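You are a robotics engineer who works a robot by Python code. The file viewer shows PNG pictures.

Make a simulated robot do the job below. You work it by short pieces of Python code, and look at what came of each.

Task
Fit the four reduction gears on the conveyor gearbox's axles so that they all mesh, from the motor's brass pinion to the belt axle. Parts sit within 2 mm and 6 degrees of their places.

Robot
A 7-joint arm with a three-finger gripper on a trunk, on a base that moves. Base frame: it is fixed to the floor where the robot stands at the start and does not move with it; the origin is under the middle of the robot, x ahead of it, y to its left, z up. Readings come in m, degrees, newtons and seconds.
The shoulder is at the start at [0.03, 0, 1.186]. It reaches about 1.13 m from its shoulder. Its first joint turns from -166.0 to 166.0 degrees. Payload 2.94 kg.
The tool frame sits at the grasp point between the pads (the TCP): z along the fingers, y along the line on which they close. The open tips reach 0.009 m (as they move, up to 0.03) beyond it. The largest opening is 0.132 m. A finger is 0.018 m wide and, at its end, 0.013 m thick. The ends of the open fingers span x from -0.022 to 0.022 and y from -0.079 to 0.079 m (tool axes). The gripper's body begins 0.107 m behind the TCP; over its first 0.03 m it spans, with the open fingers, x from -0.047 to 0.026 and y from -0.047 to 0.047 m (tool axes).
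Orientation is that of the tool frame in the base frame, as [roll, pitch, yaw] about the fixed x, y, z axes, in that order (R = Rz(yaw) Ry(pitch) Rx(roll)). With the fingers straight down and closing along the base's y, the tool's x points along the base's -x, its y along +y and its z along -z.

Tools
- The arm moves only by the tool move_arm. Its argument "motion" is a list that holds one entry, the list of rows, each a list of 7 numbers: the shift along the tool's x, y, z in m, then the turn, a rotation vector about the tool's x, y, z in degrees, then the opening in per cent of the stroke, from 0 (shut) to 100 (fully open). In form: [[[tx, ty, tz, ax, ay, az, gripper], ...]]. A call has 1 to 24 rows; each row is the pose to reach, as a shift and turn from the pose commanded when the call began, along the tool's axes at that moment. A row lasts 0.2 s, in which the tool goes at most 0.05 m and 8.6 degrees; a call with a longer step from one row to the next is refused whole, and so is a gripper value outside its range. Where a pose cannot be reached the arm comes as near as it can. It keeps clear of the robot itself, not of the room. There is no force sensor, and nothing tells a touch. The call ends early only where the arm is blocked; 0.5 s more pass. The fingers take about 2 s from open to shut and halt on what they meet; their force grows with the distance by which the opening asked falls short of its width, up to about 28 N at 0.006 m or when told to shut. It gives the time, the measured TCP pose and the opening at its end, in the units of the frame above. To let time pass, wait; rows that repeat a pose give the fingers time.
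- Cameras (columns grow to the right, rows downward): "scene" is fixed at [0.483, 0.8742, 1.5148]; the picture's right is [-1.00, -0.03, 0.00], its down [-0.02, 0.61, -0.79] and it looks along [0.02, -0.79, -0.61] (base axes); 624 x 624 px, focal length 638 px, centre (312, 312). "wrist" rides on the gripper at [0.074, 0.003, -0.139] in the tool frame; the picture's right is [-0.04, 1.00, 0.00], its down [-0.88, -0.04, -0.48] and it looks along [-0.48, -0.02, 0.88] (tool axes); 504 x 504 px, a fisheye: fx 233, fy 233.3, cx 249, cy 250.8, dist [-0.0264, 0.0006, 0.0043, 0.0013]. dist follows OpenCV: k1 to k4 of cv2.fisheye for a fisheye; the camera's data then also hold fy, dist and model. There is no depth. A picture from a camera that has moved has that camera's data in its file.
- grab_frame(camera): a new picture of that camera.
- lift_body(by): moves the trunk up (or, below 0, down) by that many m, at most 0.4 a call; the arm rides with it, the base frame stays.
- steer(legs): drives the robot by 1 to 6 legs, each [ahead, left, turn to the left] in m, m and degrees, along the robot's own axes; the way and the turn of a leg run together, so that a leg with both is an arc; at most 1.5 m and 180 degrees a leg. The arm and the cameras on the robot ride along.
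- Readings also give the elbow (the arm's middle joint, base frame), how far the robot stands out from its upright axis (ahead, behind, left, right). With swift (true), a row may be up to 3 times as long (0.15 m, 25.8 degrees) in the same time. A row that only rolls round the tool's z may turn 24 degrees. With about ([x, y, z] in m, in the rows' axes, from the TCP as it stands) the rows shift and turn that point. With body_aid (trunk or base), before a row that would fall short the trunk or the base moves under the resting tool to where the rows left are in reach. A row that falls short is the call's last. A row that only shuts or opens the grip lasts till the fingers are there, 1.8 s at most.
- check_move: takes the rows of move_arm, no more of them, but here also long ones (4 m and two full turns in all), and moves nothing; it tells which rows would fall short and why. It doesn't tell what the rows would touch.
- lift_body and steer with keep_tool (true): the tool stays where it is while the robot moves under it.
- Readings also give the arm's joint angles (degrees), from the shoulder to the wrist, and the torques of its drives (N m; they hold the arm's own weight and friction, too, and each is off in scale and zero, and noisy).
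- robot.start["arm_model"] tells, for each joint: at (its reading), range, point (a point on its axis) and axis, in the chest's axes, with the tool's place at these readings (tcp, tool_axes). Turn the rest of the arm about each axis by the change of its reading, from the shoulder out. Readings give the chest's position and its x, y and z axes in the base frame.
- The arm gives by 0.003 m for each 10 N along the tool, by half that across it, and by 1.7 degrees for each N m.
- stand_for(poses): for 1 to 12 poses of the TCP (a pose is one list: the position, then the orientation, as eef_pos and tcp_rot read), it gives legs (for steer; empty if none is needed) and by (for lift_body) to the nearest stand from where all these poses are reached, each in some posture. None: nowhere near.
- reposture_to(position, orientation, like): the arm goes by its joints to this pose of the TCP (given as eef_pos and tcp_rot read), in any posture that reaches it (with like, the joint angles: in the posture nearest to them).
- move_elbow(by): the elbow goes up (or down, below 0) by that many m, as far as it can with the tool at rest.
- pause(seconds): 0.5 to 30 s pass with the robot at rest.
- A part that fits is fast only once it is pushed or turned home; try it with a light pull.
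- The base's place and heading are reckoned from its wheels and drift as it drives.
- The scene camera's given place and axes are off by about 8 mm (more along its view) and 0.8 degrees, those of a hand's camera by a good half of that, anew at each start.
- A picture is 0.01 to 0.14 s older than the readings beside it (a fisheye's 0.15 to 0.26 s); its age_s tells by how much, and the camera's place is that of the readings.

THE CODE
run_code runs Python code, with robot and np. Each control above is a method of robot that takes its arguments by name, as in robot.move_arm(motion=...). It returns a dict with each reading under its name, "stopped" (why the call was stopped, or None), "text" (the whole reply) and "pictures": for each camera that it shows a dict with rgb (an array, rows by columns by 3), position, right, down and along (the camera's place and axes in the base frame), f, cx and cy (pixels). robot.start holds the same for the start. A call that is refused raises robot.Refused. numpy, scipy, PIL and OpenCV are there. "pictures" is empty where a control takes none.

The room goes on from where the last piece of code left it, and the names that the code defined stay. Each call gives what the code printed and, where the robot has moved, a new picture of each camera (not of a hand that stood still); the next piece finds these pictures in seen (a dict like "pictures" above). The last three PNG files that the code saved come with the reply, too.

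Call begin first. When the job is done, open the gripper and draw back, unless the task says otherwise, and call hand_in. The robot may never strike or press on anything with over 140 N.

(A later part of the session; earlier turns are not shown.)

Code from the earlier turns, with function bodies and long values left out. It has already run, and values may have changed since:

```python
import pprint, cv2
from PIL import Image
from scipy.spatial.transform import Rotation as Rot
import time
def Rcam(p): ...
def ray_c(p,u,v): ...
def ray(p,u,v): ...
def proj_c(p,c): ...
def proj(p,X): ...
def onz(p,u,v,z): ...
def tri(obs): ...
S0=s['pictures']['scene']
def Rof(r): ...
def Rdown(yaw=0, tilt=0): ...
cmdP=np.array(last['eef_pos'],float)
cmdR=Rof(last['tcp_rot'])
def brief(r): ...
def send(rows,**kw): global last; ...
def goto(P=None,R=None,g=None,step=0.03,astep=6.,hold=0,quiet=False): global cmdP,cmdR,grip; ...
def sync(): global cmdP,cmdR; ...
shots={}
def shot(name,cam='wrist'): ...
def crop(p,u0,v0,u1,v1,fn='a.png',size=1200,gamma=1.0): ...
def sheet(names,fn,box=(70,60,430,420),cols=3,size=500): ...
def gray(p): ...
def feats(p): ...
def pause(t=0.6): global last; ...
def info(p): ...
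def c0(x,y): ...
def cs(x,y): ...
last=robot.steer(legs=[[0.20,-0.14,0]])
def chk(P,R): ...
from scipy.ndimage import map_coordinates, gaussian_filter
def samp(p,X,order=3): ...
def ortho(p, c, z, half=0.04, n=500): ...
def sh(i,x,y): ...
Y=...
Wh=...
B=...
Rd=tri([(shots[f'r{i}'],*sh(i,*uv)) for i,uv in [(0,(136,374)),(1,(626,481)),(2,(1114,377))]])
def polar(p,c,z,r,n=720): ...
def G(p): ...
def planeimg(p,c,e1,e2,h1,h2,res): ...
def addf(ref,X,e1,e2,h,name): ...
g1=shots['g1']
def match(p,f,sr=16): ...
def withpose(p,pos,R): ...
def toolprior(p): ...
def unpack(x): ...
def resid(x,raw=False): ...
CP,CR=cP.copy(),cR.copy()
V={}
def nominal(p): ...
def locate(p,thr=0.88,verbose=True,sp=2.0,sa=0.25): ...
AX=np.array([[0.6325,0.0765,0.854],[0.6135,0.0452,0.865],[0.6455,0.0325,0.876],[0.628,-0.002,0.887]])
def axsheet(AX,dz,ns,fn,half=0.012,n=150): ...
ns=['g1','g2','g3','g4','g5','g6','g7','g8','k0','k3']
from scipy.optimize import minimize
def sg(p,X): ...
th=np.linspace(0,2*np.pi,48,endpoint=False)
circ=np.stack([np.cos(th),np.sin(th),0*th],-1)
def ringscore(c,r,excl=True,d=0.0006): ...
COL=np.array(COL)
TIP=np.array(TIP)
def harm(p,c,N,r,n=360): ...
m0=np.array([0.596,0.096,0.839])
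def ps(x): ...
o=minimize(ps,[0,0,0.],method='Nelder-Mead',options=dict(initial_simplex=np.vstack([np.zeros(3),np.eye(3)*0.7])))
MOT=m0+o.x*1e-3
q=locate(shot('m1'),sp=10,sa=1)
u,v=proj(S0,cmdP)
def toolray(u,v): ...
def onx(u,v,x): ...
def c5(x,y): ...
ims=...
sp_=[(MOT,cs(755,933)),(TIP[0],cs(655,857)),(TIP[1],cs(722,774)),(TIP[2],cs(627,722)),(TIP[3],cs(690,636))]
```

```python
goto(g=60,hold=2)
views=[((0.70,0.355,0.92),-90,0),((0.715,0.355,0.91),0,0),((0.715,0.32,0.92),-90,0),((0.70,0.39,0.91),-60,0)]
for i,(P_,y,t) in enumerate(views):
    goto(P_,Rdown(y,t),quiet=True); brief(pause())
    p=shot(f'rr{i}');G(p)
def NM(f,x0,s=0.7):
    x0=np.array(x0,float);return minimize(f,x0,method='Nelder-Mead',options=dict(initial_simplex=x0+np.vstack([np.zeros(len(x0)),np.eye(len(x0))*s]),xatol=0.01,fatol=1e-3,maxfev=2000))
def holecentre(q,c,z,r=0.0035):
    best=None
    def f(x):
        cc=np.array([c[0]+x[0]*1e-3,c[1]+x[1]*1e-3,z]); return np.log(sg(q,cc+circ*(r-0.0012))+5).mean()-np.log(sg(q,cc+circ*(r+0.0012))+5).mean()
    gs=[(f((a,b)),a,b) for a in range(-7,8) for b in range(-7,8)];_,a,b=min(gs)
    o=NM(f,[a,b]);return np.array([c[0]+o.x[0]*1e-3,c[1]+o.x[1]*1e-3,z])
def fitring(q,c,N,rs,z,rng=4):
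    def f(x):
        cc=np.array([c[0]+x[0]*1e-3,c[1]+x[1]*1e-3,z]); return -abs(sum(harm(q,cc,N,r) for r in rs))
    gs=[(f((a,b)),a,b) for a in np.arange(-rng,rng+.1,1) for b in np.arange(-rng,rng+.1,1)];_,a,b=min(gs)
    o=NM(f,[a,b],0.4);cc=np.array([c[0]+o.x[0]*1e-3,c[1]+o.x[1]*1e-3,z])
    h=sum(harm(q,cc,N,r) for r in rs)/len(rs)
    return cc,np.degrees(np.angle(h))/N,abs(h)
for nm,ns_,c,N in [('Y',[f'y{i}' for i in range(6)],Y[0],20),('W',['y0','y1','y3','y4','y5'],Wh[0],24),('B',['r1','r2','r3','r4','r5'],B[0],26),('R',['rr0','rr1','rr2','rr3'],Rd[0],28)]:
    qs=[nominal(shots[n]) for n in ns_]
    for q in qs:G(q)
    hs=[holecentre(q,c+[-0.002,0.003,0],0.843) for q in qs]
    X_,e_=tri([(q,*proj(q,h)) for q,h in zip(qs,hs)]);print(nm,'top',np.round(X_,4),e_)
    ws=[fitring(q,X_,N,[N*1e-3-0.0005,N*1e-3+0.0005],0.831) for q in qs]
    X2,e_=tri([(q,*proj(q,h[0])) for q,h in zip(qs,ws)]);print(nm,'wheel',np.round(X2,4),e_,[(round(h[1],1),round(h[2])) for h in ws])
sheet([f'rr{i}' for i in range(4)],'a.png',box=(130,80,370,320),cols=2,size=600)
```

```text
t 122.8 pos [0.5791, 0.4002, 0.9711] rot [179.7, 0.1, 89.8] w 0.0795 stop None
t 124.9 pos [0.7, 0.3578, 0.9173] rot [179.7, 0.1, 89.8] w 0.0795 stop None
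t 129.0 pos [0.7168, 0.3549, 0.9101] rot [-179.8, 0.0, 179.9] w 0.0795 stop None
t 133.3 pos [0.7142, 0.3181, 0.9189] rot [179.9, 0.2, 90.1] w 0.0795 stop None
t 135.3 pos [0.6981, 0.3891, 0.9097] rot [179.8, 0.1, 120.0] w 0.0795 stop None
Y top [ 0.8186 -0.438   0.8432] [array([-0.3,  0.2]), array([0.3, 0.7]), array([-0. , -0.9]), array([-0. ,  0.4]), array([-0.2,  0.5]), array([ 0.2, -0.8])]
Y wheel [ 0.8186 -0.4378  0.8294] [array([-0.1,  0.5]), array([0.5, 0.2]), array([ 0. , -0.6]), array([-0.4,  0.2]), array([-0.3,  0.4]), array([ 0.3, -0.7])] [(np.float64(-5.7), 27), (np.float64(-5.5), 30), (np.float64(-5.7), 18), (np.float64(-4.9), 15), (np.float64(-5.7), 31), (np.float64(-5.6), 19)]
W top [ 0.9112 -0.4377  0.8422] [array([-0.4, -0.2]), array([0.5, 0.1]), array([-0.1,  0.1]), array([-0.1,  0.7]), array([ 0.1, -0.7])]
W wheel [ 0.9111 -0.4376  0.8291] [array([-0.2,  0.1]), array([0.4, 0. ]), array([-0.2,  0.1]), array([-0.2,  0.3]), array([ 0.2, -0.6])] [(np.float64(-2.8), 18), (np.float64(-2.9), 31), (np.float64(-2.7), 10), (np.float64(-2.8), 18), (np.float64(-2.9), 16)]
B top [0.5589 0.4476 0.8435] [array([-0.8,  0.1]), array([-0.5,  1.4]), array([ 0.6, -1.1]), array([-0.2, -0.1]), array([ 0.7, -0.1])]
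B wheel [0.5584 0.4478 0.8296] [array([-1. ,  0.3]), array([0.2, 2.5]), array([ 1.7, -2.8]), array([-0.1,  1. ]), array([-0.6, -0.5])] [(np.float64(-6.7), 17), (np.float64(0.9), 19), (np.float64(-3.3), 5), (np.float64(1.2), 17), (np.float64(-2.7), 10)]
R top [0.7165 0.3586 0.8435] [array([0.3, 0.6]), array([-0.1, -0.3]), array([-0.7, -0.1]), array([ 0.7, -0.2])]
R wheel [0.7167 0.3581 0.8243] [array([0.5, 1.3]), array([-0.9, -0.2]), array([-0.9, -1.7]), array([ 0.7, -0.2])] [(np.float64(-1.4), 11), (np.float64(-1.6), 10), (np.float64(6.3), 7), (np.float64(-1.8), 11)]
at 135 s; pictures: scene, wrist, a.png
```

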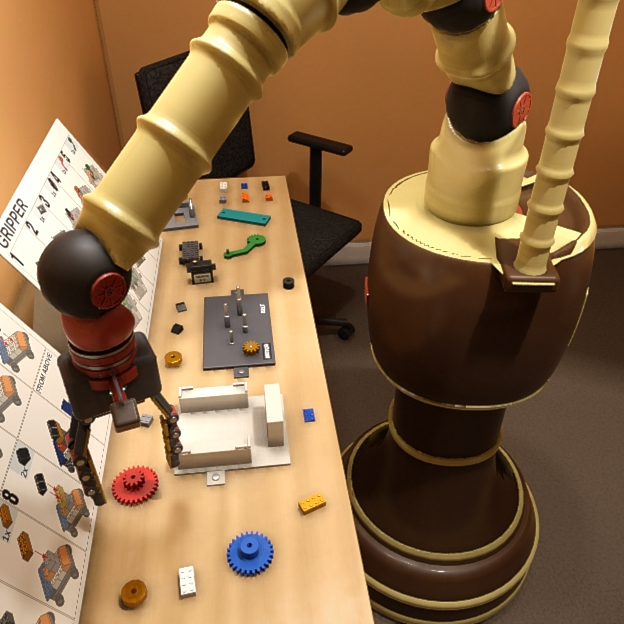

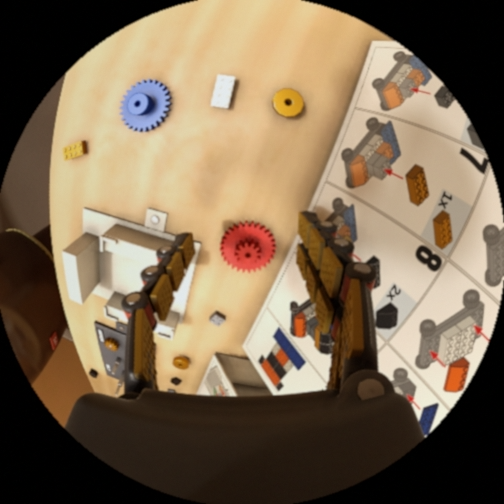

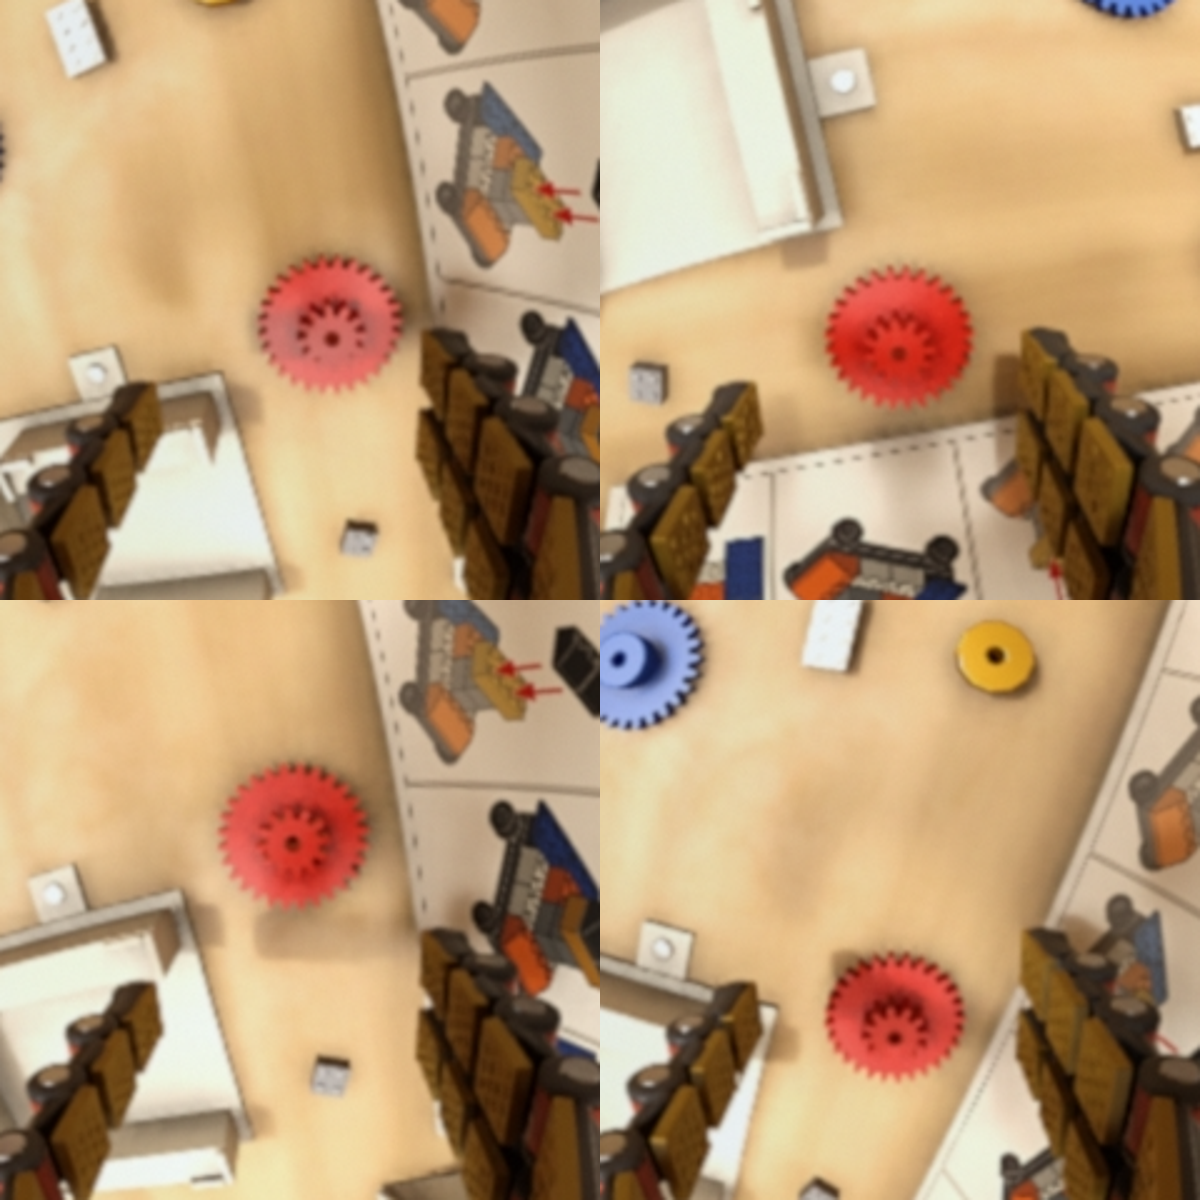

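```python
ZT=0.8433
def chan(q,w):
    r=dict(q); r['g']=q['rgb'].astype(np.float32)@np.array(w,np.float32); return r
def show(q,c,z,fn='a.png',half=0.04,n=800,rings=(),teeth=None,gamma=0.8):
    im=ortho(q,c,z,half,n).copy();im=(255*(im/255.)**gamma).astype(np.uint8);k=n/2/half
    for r in rings: cv2.circle(im,(int((n/2-.5)*16),)*2,int(r*k*16),(0,255,0),1,cv2.LINE_AA,4)
    if teeth:
        for N,ph in teeth:
            for i in range(N):
                a=np.radians(ph+360*i/N);pp=[(int((n/2-.5+r*k*np.sin(a))*16),int((n/2-.5+r*k*np.cos(a))*16)) for r in (N*1e-3-.001,N*1e-3+.002)]
                cv2.line(im,*pp,(0,255,255),1,cv2.LINE_AA,4)
    if fn: Image.fromarray(im).save(fn)
    return im
for n in ['rr0','rr1','rr2','rr3']:
    q=chan(nominal(shots[n]),(1,0,0)); h=holecentre(q,np.array([0.7165,0.3586,0]),ZT)
    hh=sum(harm(q,h,12,r) for r in (0.0105,0.0115,0.0125))/3
    print(n,np.round(h,4),np.degrees(np.angle(hh))/12,abs(hh))
goto([0.7165,0.3586,0.91],Rdown(0),g=34);goto([0.7165,0.3586,0.89],hold=2);pause()
p=shot('ra');q=chan(nominal(p),(1,0,0));h=holecentre(q,np.array([0.7165,0.3586,0]),ZT)
hh=sum(harm(q,h,12,r) for r in (0.0105,0.0115,0.0125))/3;ph=np.degrees(np.angle(hh))/12
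print(np.round(h,4),ph,abs(hh),q['TP'])
show(q,h,ZT,rings=(0.0033,0.014),teeth=[(12,ph)])
```

```text
rr0 [0.7163 0.3591 0.8433] 4.354642616610057 15.950266187743466
rr1 [0.7168 0.3587 0.8433] 4.542414955455384 11.728466915169797
rr2 [0.7171 0.3586 0.8433] 5.344987807848992 16.343681709731776
rr3 [0.716  0.358  0.8433] 4.27282634376434 12.554914084344501
t 138.6 pos [0.7172, 0.3567, 0.9102] rot [-179.9, -0.1, 180.0] w 0.0446 stop None
t 139.6 pos [0.7138, 0.3579, 0.8912] rot [-179.9, -0.1, 180.0] w 0.0446 stop None
[0.7168 0.3588 0.8433] 4.459749496052774 15.10237173427236 [0.71453782 0.35823203 0.89134372]
at 140 s; pictures: scene, wrist, a.png
```

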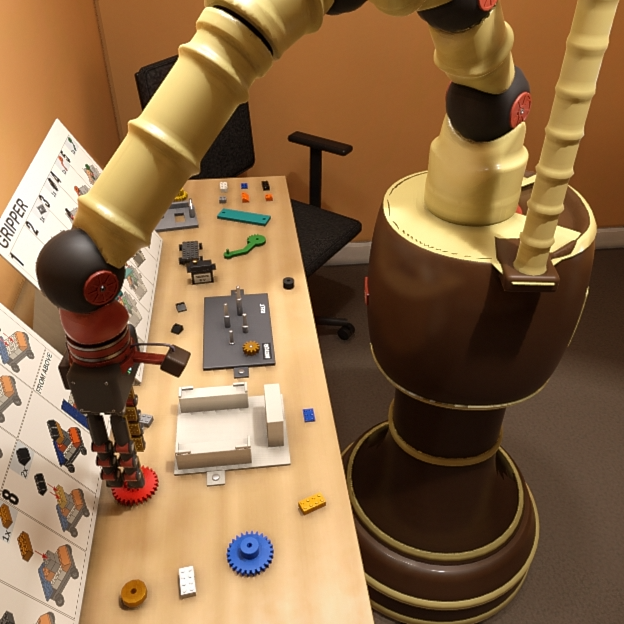

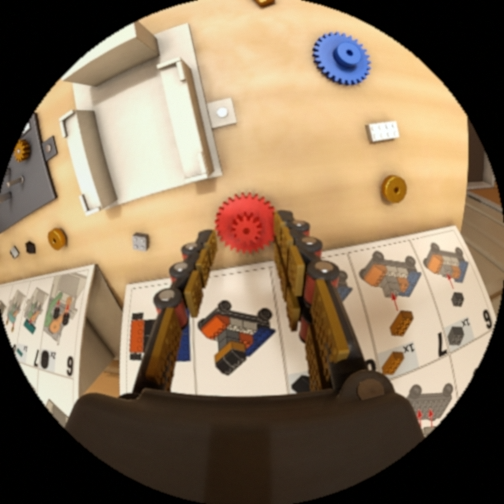

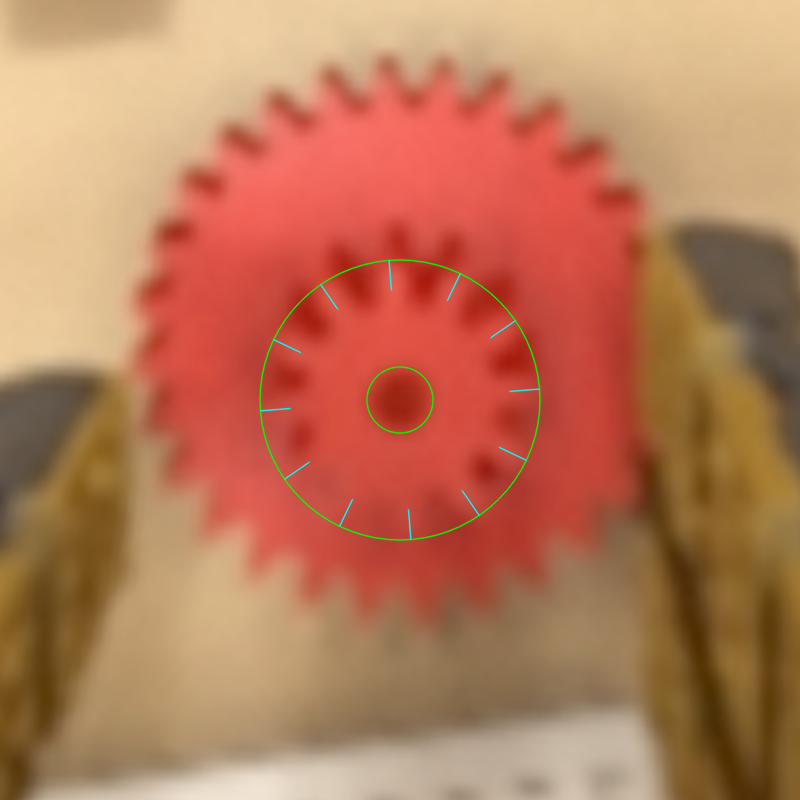

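```python
def look(name,t=0.6):
    pause(t); p=shot(name); G(p); return nominal(p)
def servo(T,R=None,n=3,tol=0.0007,name='tmp',loc=False,gain=0.8):
    # bring the measured TCP to T
    T=np.array(T,float)
    for i in range(n+1):
        q=look(name)
        if loc: q=locate(shots[name],verbose=False)
        e=T-q['TP']; er=Rot.from_matrix((R if R is not None else q['TR'])@q['TR'].T).as_rotvec(degrees=True)
        print('  err mm',np.round(e*1e3,2),'deg',np.round(er,2))
        if (np.abs(e).max()<tol and np.abs(er).max()<0.35) or i==n: break
        goto(cmdP+gain*e,Rot.from_rotvec(er*gain*(np.abs(er)>0.2),degrees=True).as_matrix()@cmdR,quiet=True)
    return q
Rg=Rdown(4.5)
goto([0.7180,0.3590,0.872],Rg,step=0.006)
q=servo([0.7167,0.3587,0.872],Rg)
goto(cmdP+[0,0,-0.009],step=0.003)
q=servo([0.7167,0.3587,0.863],Rg,name='rb')
h=holecentre(chan(q,(1,0,0)),np.array([0.7165,0.3586,0]),ZT);print(h,q['TR'].T@(h-q['TP']))
crop(q,170,160,330,320,gamma=0.8)
p=shot('tmp','scene');crop(p,70,420,190,540,'b.png',gamma=0.8)
```

```text
t 141.4 pos [0.719, 0.3597, 0.8727] rot [-179.8, 0.0, -175.7] w 0.0446 stop None
  err mm [-2.1  -1.14 -0.11] deg [ 0.21 -0.01  0.2 ]
  err mm [-0.82 -1.03  0.13] deg [-0.16 -0.07 -0.31]
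  err mm [ 0.95 -0.12 -0.68] deg [-0.2  -0.13  0.26]
  err mm [ 0.25  0.73 -0.03] deg [-0.2  -0.06  0.25]
t 146.1 pos [0.7165, 0.3557, 0.8627] rot [179.9, -0.2, -175.3] w 0.0446 stop None
  err mm [0.52 2.22 0.5 ] deg [-0.09 -0.19 -0.2 ]
  err mm [ 0.23 -0.7  -0.14] deg [ 0.04 -0.11 -0.02]
[0.71696622 0.35879501 0.8433    ] [-0.00048625 -0.00062963  0.01983915]
at 148 s; pictures: scene, wrist, a.png, b.png
```

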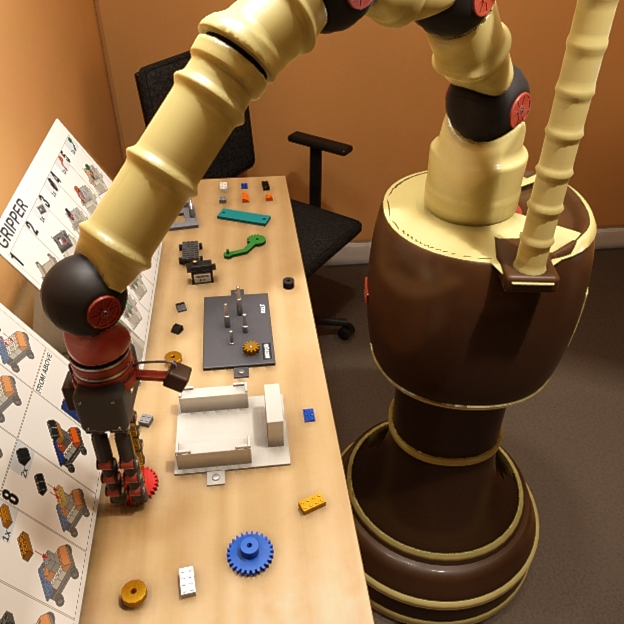

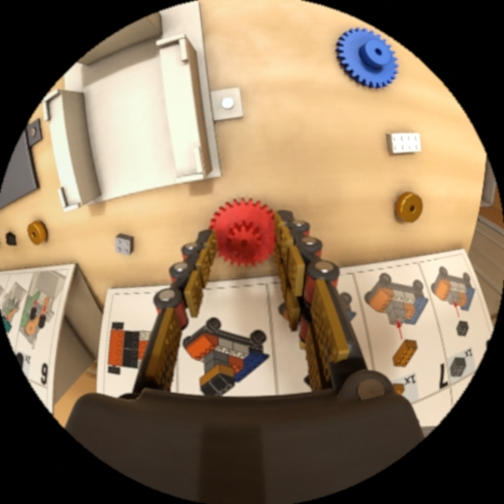

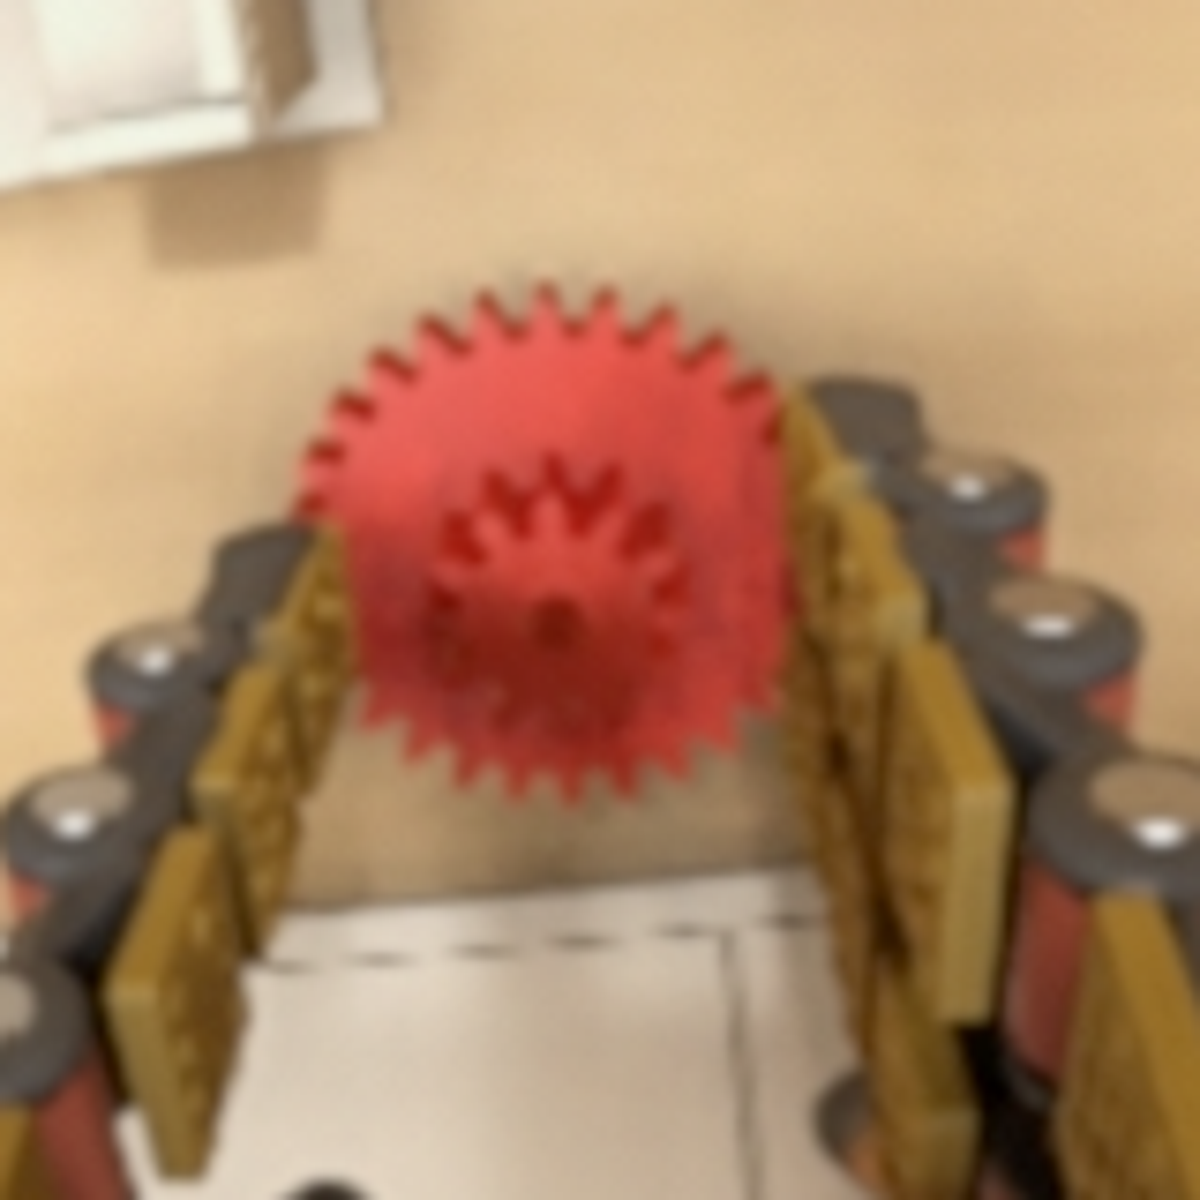

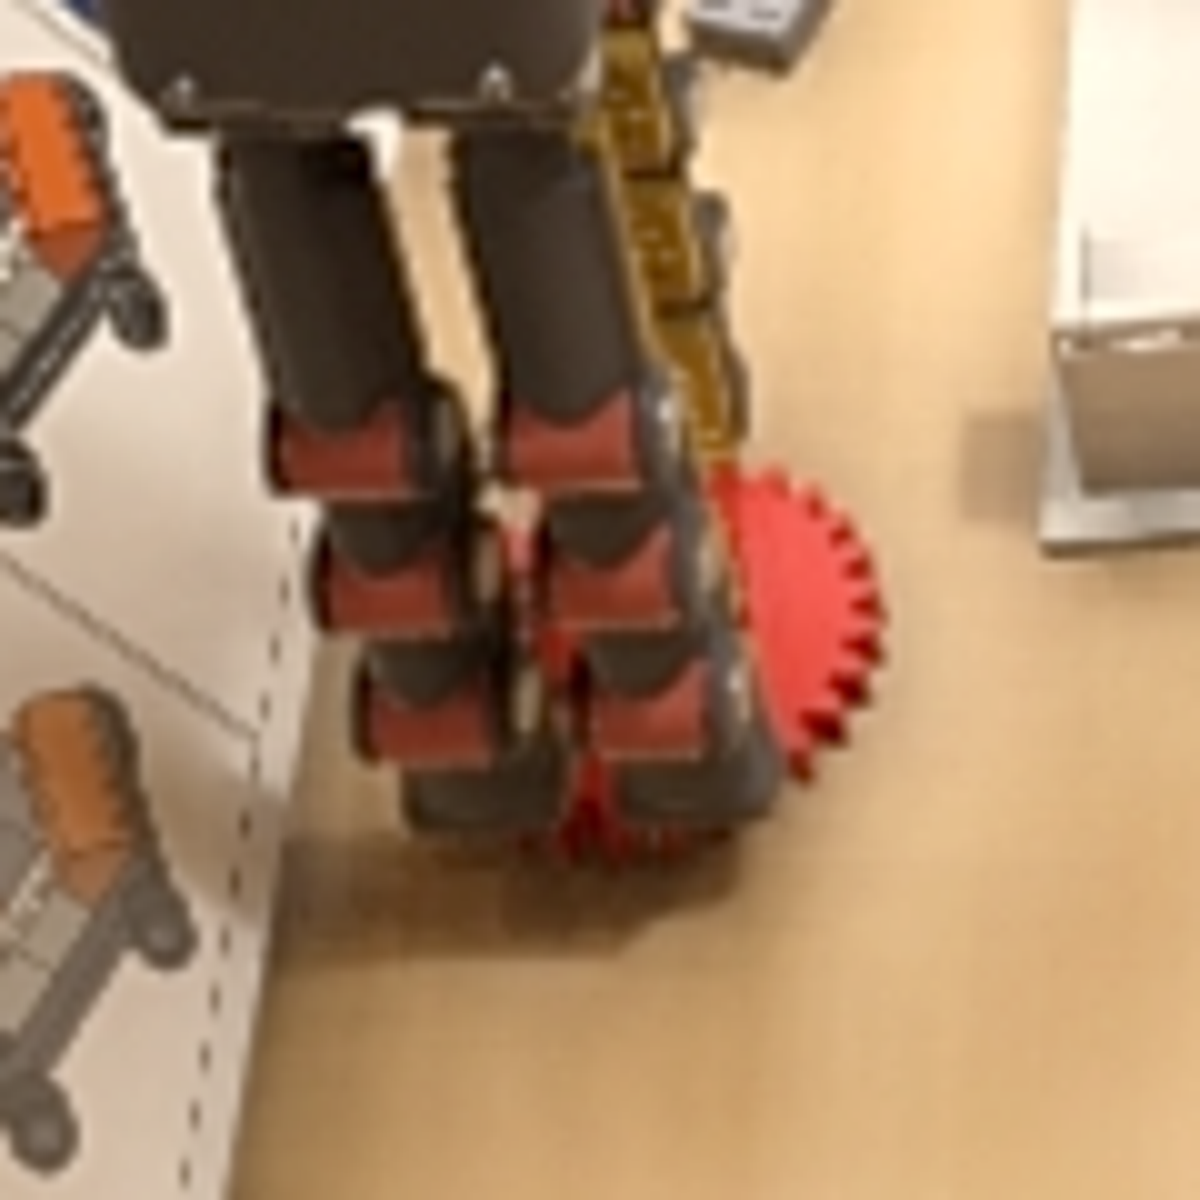

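```python
goto(g=24,hold=1); q0=look('rc0')
goto(g=16.5,hold=3); q1=look('rc1',1.0); brief(last)
def side(ns,fn='a.png',box=(190,180,300,290),size=700,gamma=0.8):
    ims=[np.array(Image.fromarray(shots[n]['rgb']).crop(box).resize((size,int(size*(box[3]-box[1])/(box[2]-box[0]))),Image.BICUBIC)) for n in ns]
    Image.fromarray((255*(np.hstack(ims)/255.)**gamma).astype(np.uint8)).save(fn)
side(['rc0','rc1']);print(q0['TP'],q1['TP'])
```

```text
t 149.0 pos [0.7166, 0.3592, 0.8634] rot [-179.9, -0.2, -175.5] w 0.0317 stop None
t 151.2 pos [0.7166, 0.3593, 0.8634] rot [-179.8, 0.2, -175.5] w 0.026 stop None
t 152.2 pos [0.7166, 0.3593, 0.8634] rot [-179.8, 0.2, -175.5] w 0.026 stop None
[0.71649104 0.35930131 0.86317218] [0.71685297 0.35937722 0.86351441]
at 152 s; pictures: scene, wrist, a.png
```

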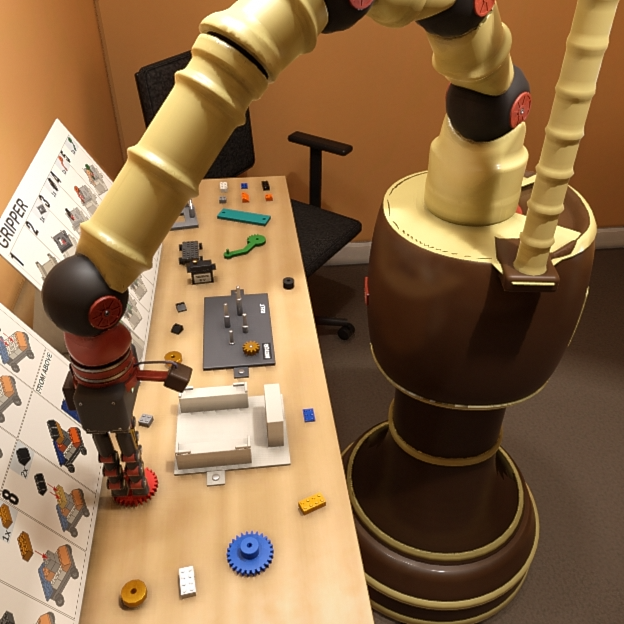

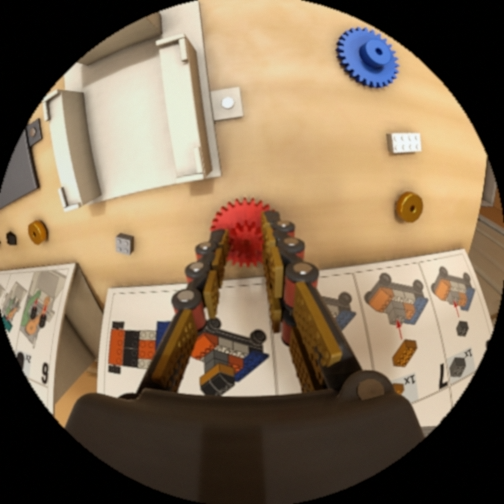

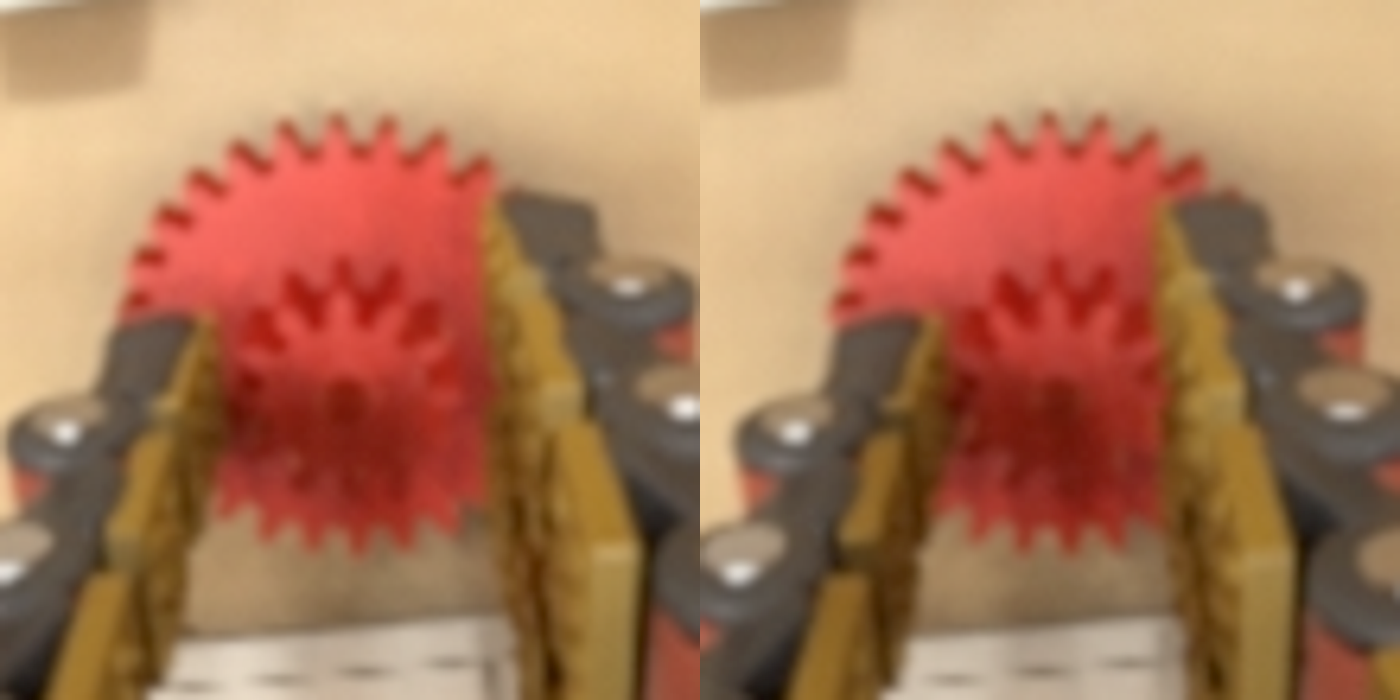

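```python
goto(cmdP+[0,0,0.015],step=0.004); q2=look('rc2')
goto(cmdP+[-0.02,0,0.06],step=0.015); q3=look('rc3'); shot('s_rc3','scene')
side(['rc1','rc2','rc3'],size=520)
u,v=proj(S0,q3['TP']);crop(shots['s_rc3'],int(u)-70,int(v)-50,int(u)+70,int(v)+90,'b.png',size=900)
```

```text
t 153.5 pos [0.7169, 0.3585, 0.8779] rot [-179.8, 0.2, -175.4] w 0.026 stop None
t 155.5 pos [0.6968, 0.3597, 0.9364] rot [-179.8, -0.2, -175.5] w 0.026 stop None
at 156 s; pictures: scene, wrist, a.png, b.png
```

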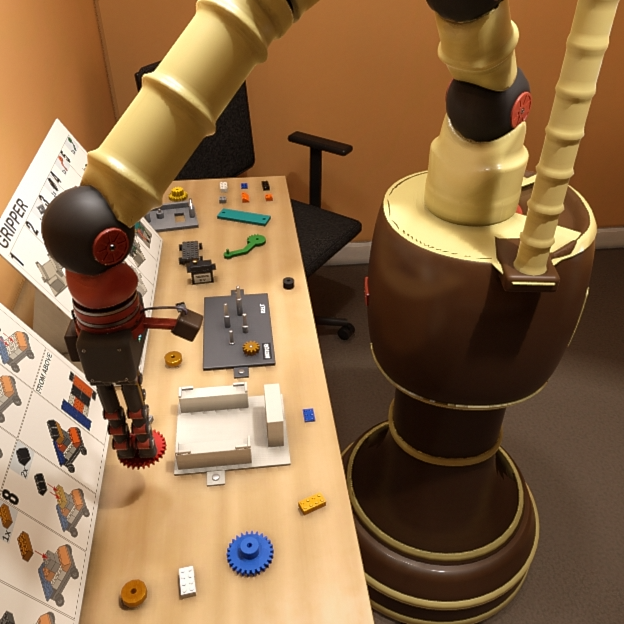

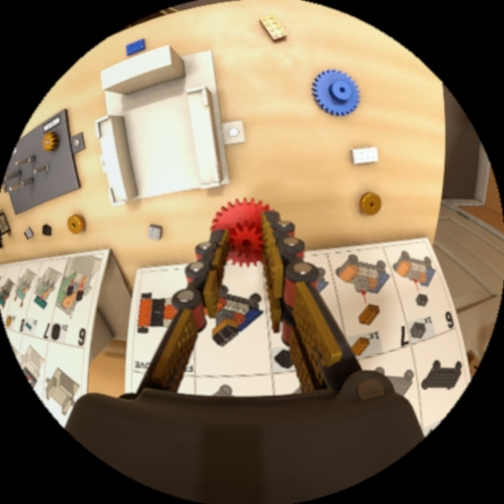

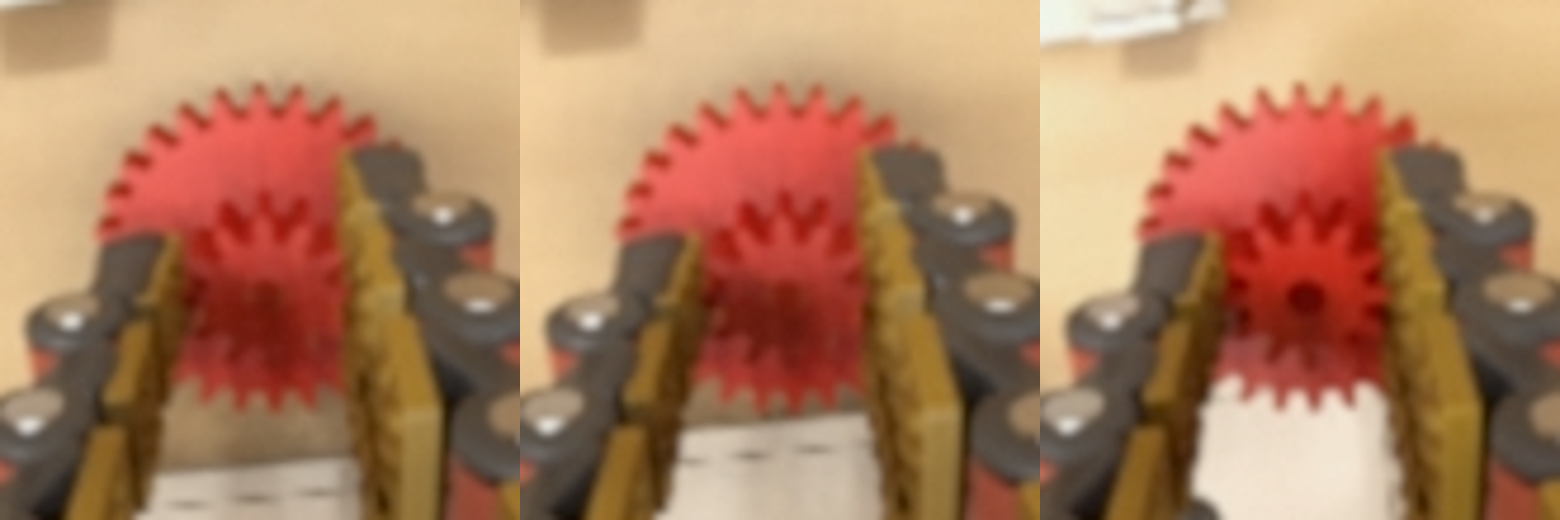

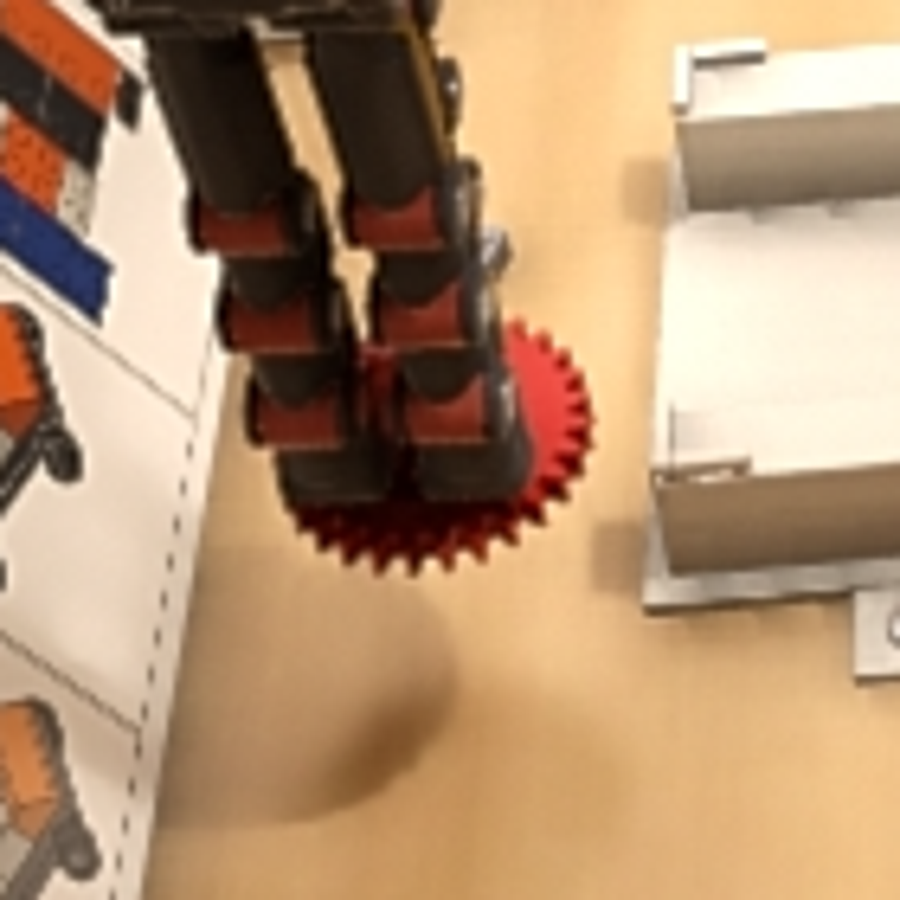

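```python
SS=2
def raygrid(p,u0,v0,w,h):
    u=u0+(np.arange(w*SS)+.5)/SS-.5;v=v0+(np.arange(h*SS)+.5)/SS-.5
    U,Vv=np.meshgrid(u,v);x=(U-p['cx'])/p['f']
    if p.get('model')=='fisheye':
        y=(Vv-p['cy'])/p['fy'];td=np.hypot(x,y);k=p['dist'];t=td.copy()
        for _ in range(12): t=td/(1+k[0]*t**2+k[1]*t**4+k[2]*t**6+k[3]*t**8)
        s=np.sin(t)/np.maximum(td,1e-12);return np.stack([x*s,y*s,np.cos(t)],-1).astype(np.float32)
    y=(Vv-p['cy'])/p['f'];d=np.stack([x,y,np.ones_like(x)],-1);return (d/np.linalg.norm(d,axis=-1,keepdims=True)).astype(np.float32)
SH=dict(hw=8.,H=21.,ra=2.,rd=2.5,w0=1.9,w1=0.6,rb=3.3,blur=1.0,hub=12.)
def sdf(x,y,N,ph,S):
    r=np.hypot(x,y)
    if N==0: return r-S['hub']
    a=np.arctan2(y,x)-np.float32(ph);pt=np.float32(2*np.pi/N);a=np.abs(a-np.round(a/pt)*pt)
    t=r*a;w=S['w0']+(S['w1']-S['w0'])*(r-(N-S['rd']))/(S['ra']+S['rd'])
    return np.minimum(r-(N-S['rd']),np.maximum(t-w,r-(N+S['ra'])))
def render(D,o,Rg,N1,N2,php,S,eps=0.4):
    # D rays in camera frame; o camera origin in gear frame (mm); Rg camera->gear
    d=D@Rg.T.astype(np.float32);sx=d[...,0]/d[...,2];sy=d[...,1]/d[...,2]
    T=np.ones(sx.shape,np.float32);C=np.zeros((6,)+sx.shape,np.float32)
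    occ=lambda s:np.clip(0.5-s/eps,0,1)
    def at(z): return np.float32(o[0])+sx*np.float32(z-o[2]),np.float32(o[1])+sy*np.float32(z-o[2])
    x,y=at(S['H']);a=occ(sdf(x,y,N2,php,S));b=occ(np.hypot(x,y)-S['rb']);C[3]=a*(1-b);C[5]=a*b;cov=a
    for z in np.linspace(S['H'],S['hw'],9)[1:]:
        x,y=at(z);a=np.maximum(cov,occ(sdf(x,y,N2,php,S)));C[4]+=a-cov;cov=a
    a=np.maximum(cov,occ(sdf(x,y,N1,0,S)));C[1]=a-cov;cov=a
    for z in np.linspace(S['hw'],0,6)[1:]:
        x,y=at(z);a=np.maximum(cov,occ(sdf(x,y,N1,0,S)));C[2]+=a-cov;cov=a
    C[0]=1-cov
    h,w=sx.shape
    return np.stack([cv2.resize(cv2.GaussianBlur(c,(13,13),S['blur']*SS),(w//SS,h//SS),interpolation=cv2.INTER_AREA) for c in C])
def fingermask(p,marg=2):
    # pixels covered by the fingers
    m=np.zeros((504,504),np.uint8);w=p['w']/2;zt=0.029-0.02*(max(p['w']-0.02,0)/0.112)**2.2
    for sgn,xs in ((1,0.0225),(-1,0.0095)):
        for (y0,y1,z0,z1) in ((w-0.0005,w+0.014,zt,zt-0.03),(w-0.0005,w+0.022,zt-0.019,zt-0.09)):
            pts=np.array([[x,sgn*y+0.0005,z] for x in np.linspace(-xs,xs,4) for y in (y0,y1) for z in np.linspace(z0,z1,4)])
            uv=proj_c(p,(pts-CP)@CR);cv2.fillConvexPoly(m,cv2.convexHull(np.round(uv).astype(np.int32)),1)
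    return cv2.dilate(m,np.ones((2*marg+1,)*2,np.uint8))>0
class View:
    def __init__(s,q,c,N1,extra=None,rad=4.5):
        s.q=q;R_=(N1+rad)*1e-3
        pts=np.vstack([np.array(c)+circ*R_+[0,0,z] for z in (0,0.008)]+[np.array(c)+circ*0.018+[0,0,0.021]]);uv=proj(q,pts)
        s.u0,s.v0=np.floor(uv.min(0)).astype(int)-3;u1,v1=np.ceil(uv.max(0)).astype(int)+4;s.w,s.h=u1-s.u0,v1-s.v0
        s.D=raygrid(q,s.u0,s.v0,s.w,s.h)
        m=np.zeros(q['rgb'].shape[:2],np.uint8);cv2.fillConvexPoly(m,cv2.convexHull(np.round(uv).astype(np.int32)),1);m=m>0
        if q.get('model')=='fisheye': m&=~fingermask(q)
        if extra is not None: m&=~extra
        s.m=m[s.v0:v1,s.u0:u1];s.I=q['rgb'][s.v0:v1,s.u0:u1].astype(np.float32);s.y=s.I[s.m].astype(float)
        U,Vv=np.meshgrid(np.linspace(-1,1,s.w),np.linspace(-1,1,s.h));U=U[s.m];Vv=Vv[s.m]
        s.B=lambda n:np.stack([U**i*Vv**j for i in range(n+1) for j in range(n+1-i)],-1)
        s.Bs=[s.B(n) for n in (3,4,2,3,2,0)];s.wt=np.ones(len(U))
    def res(s,c,Rw,N1,N2,php,S,img=False):
        o=Rw.T@(s.q['position']-c)*1e3
        C=render(s.D,o,Rw.T@Rcam(s.q),N1,N2,php,S)
        A=np.hstack([C[k][s.m][:,None]*s.Bs[k] for k in range(6)])
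        Aw=A*s.wt[:,None];reg=np.concatenate([[1e-4]+[2e-2]*(b.shape[1]-1) for b in s.Bs])
        co=np.linalg.solve(Aw.T@Aw+np.diag(reg),Aw.T@(s.y*s.wt[:,None]));f=A@co
        if img:
            J=np.zeros_like(s.I);J[s.m]=f;return J
        s.e=f-s.y
        return (s.e*s.wt[:,None]).ravel()
    def reweight(s,k=12.): s.wt=1/np.sqrt(1+(np.linalg.norm(s.e,axis=1)/k)**2)
def Rz(a): return Rot.from_euler('z',a,degrees=True).as_matrix()
def gn(f,x,h,it=8,cb=None):
    x=np.array(x,float);h=np.broadcast_to(h,x.shape)
    for i in range(it):
        r=f(x)
        if cb and i>0: cb();r=f(x)
        J=np.stack([(f(x+h[j]*np.eye(len(x))[j])-r)/h[j] for j in range(len(x))],-1)
        H=J.T@J;dx=-np.linalg.solve(H+1e-4*np.diag(np.diag(H))+1e-6*np.eye(len(x)),J.T@r)
        for sc in (1,.5,.2,0):
            if sc==0 or (f(x+sc*dx)**2).sum()<(r**2).sum(): break
        x=x+sc*dx
        if np.abs(sc*dx).max()<0.01: break
    f(x);return x
def pair(v,J,size=500):
    return np.array(Image.fromarray(np.clip(np.vstack([v.I,J]),0,255).astype(np.uint8)).resize((size,2*size),Image.BICUBIC))
t0=time.time()
c0_=np.array([0.7167,0.3587,0.8223])
vs=[View(nominal(shots[n]),c0_,28) for n in ('rr1','rr2','rr3','ra')]
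keys=['hw','H','ra','rd','w0','w1','rb','blur']
def un(x):
    S=dict(SH);S.update(zip(keys,x[2:10]));return S
def f(x):
    S=un(x);out=[]
    for i,v in enumerate(vs):
        dd=x[10+3*i:13+3*i]
        out.append(v.res(c0_+dd*1e-3+[0,0,(21-S['H'])*1e-3],Rz(x[0]),28,12,np.radians(x[1]-x[0]),S)/20);out.append(dd/0.5)
    return np.concatenate(out)
x=gn(f,[-1.5,4.5]+[SH[k] for k in keys]+[0]*12,0.05,it=10,cb=lambda:[v.reweight() for v in vs]);S=un(x)
print(np.round(x,2),time.time()-t0,[np.abs(v.e).mean() for v in vs])
Image.fromarray(np.hstack([pair(v,v.res(c0_+x[10+3*i:13+3*i]*1e-3+[0,0,(21-S['H'])*1e-3],Rz(x[0]),28,12,np.radians(x[1]-x[0]),S,True),420) for i,v in enumerate(vs)])).save('a.png')
```

```text
[ 4.04  4.62  9.5  22.53  1.46  2.63  1.83  0.91  2.78  1.17  0.14  0.03
 -0.27  0.32  0.13 -0.16 -0.68 -0.46  0.36  0.1   0.18 -0.28] 19.849893808364868 [np.float64(3.4393494777288085), np.float64(4.414883197112497), np.float64(4.965097331941209), np.float64(3.697841784401855)]
at 156 s; pictures: a.png
```

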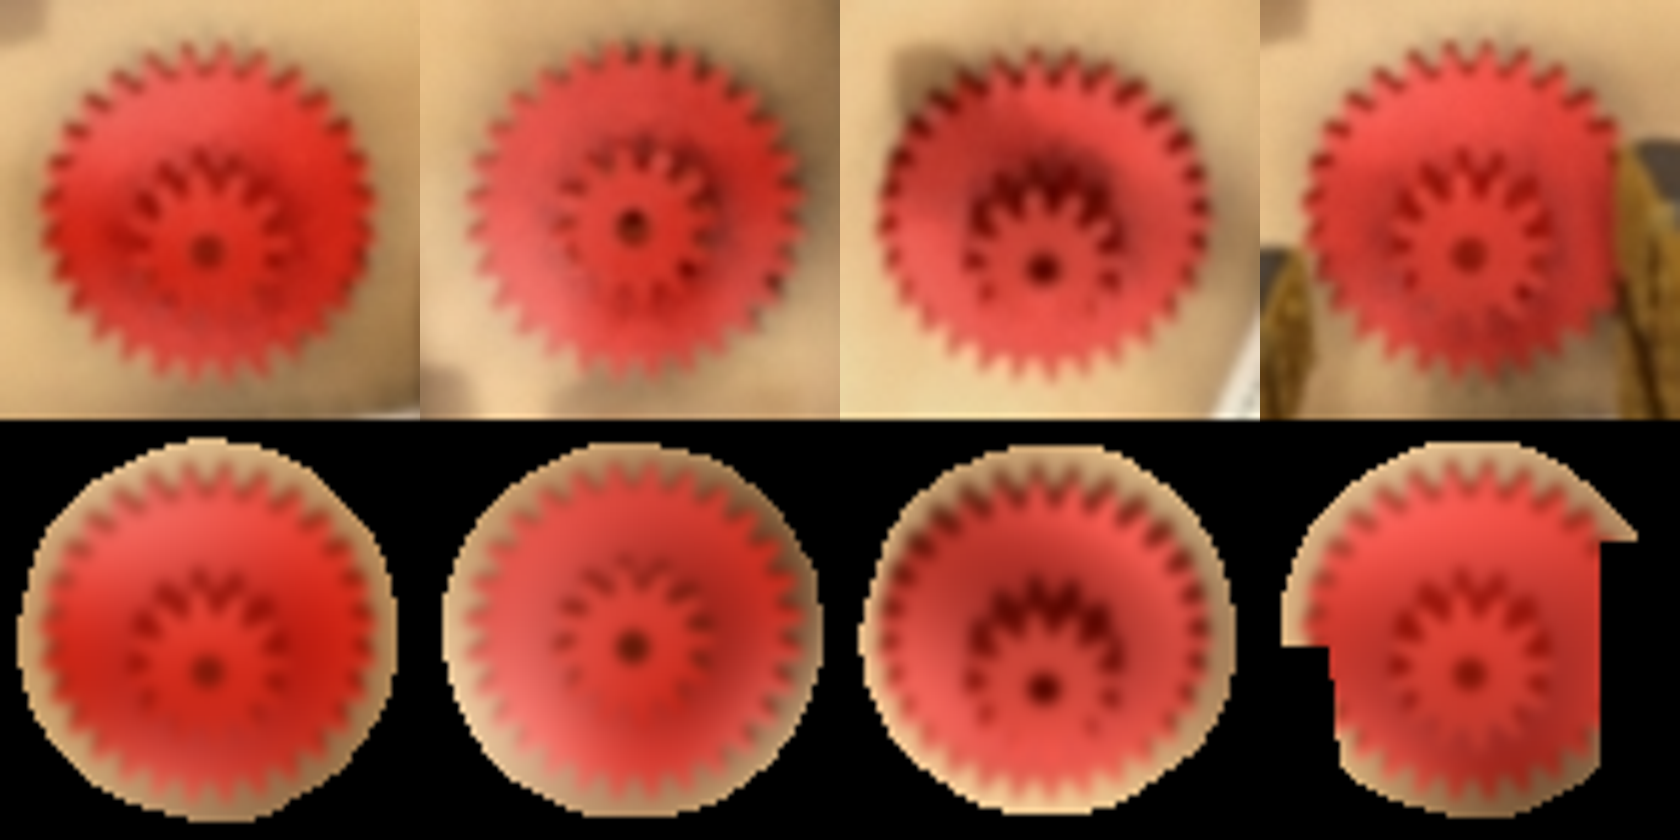

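```python
x=gn(f,x,0.03,it=10,cb=lambda:[v.reweight() for v in vs]);S=un(x)
print(np.round(x,2),[np.abs(v.e).mean() for v in vs]); SH=S
def toolview(p):
    q=withpose(p,np.diag([-1.,1,-1])@CP,np.diag([-1.,1,-1])@CR); return q   # frame H: tool frame turned so that z is up (equals base axes at yaw 0)
def fitgear(q,c,ph,N1,N2,php=0.,tilt=True,extra=None,it=8,fn=None,pz=3.,pt=3.,tilt0=(0,0)):
    c=np.array(c,float);v=View(q,c,N1,extra)
    def pose(x): return c+x[:3]*1e-3,Rot.from_rotvec([x[4],x[5],0],degrees=True).as_matrix()@Rz(x[3])
    def f(x):
        cc,Rw=pose(x)
        return np.concatenate([v.res(cc,Rw,N1,N2,np.radians(php),SH)/12,[x[2]/pz],(x[4:6]-tilt0)/(pt if tilt else 0.01)])
    x=gn(f,[0,0,0,ph,*tilt0],0.04,it=it,cb=v.reweight);cc,Rw=pose(x)
    if fn: Image.fromarray(pair(v,v.res(cc,Rw,N1,N2,np.radians(php),SH,True))).save(fn)
    print('gear',np.round(cc*1e3,2),'phase',round(x[3],2),'tilt',np.round(x[4:6],2),'err',round(np.abs(v.e).mean(),2))
    return cc,Rw,x
zb=0.8433-SH['H']*1e-3
print('expected z',zb-q1['TP'][2])
for n in ('rb','rc0','rc1','rc2','rc3'):
    fitgear(toolview(shots[n]),[0,0,zb-0.8634],0,28,12,fn='a.png')
    fitgear(toolview(shots[n]),[0,0,zb-0.8634],0,28,12,tilt=False)
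```

```text
[ 4.430e+00  4.620e+00  7.720e+00  2.061e+01  1.500e+00  2.610e+00
  1.950e+00  8.300e-01  2.840e+00  1.090e+00  9.000e-02  3.000e-02
 -2.500e-01  3.300e-01  3.000e-02 -2.900e-01 -7.000e-01 -5.800e-01
  1.500e-01 -6.000e-02  2.100e-01  1.000e-02] [np.float64(3.1523531253038932), np.float64(4.397087531406848), np.float64(4.807238291289518), np.float64(3.293970786996798)]
expected z -0.04082236861258237
gear [ -0.64  -0.48 -39.3 ] phase -0.17 tilt [0.27 0.29] err 3.55
gear [ -0.53  -0.54 -39.41] phase -0.26 tilt [0. 0.] err 3.55
gear [ -0.49  -0.38 -39.47] phase -0.12 tilt [0.27 0.07] err 3.35
gear [ -0.47  -0.44 -39.5 ] phase -0.2 tilt [0. 0.] err 3.35
gear [ -0.5    1.07 -39.66] phase -0.08 tilt [0.04 0.36] err 2.96
gear [ -0.42   1.06 -39.68] phase -0.08 tilt [0. 0.] err 2.96
gear [ -0.54   1.17 -39.54] phase -0.0 tilt [0.39 0.37] err 3.6
gear [ -0.41   1.07 -39.68] phase -0.13 tilt [0. 0.] err 3.58
gear [ -0.28   1.04 -40.19] phase -0.13 tilt [0.03 0.44] err 3.44
gear [ -0.24   1.05 -40.12] phase -0.11 tilt [-0.  0.] err 3.45
at 156 s; pictures: a.png
```

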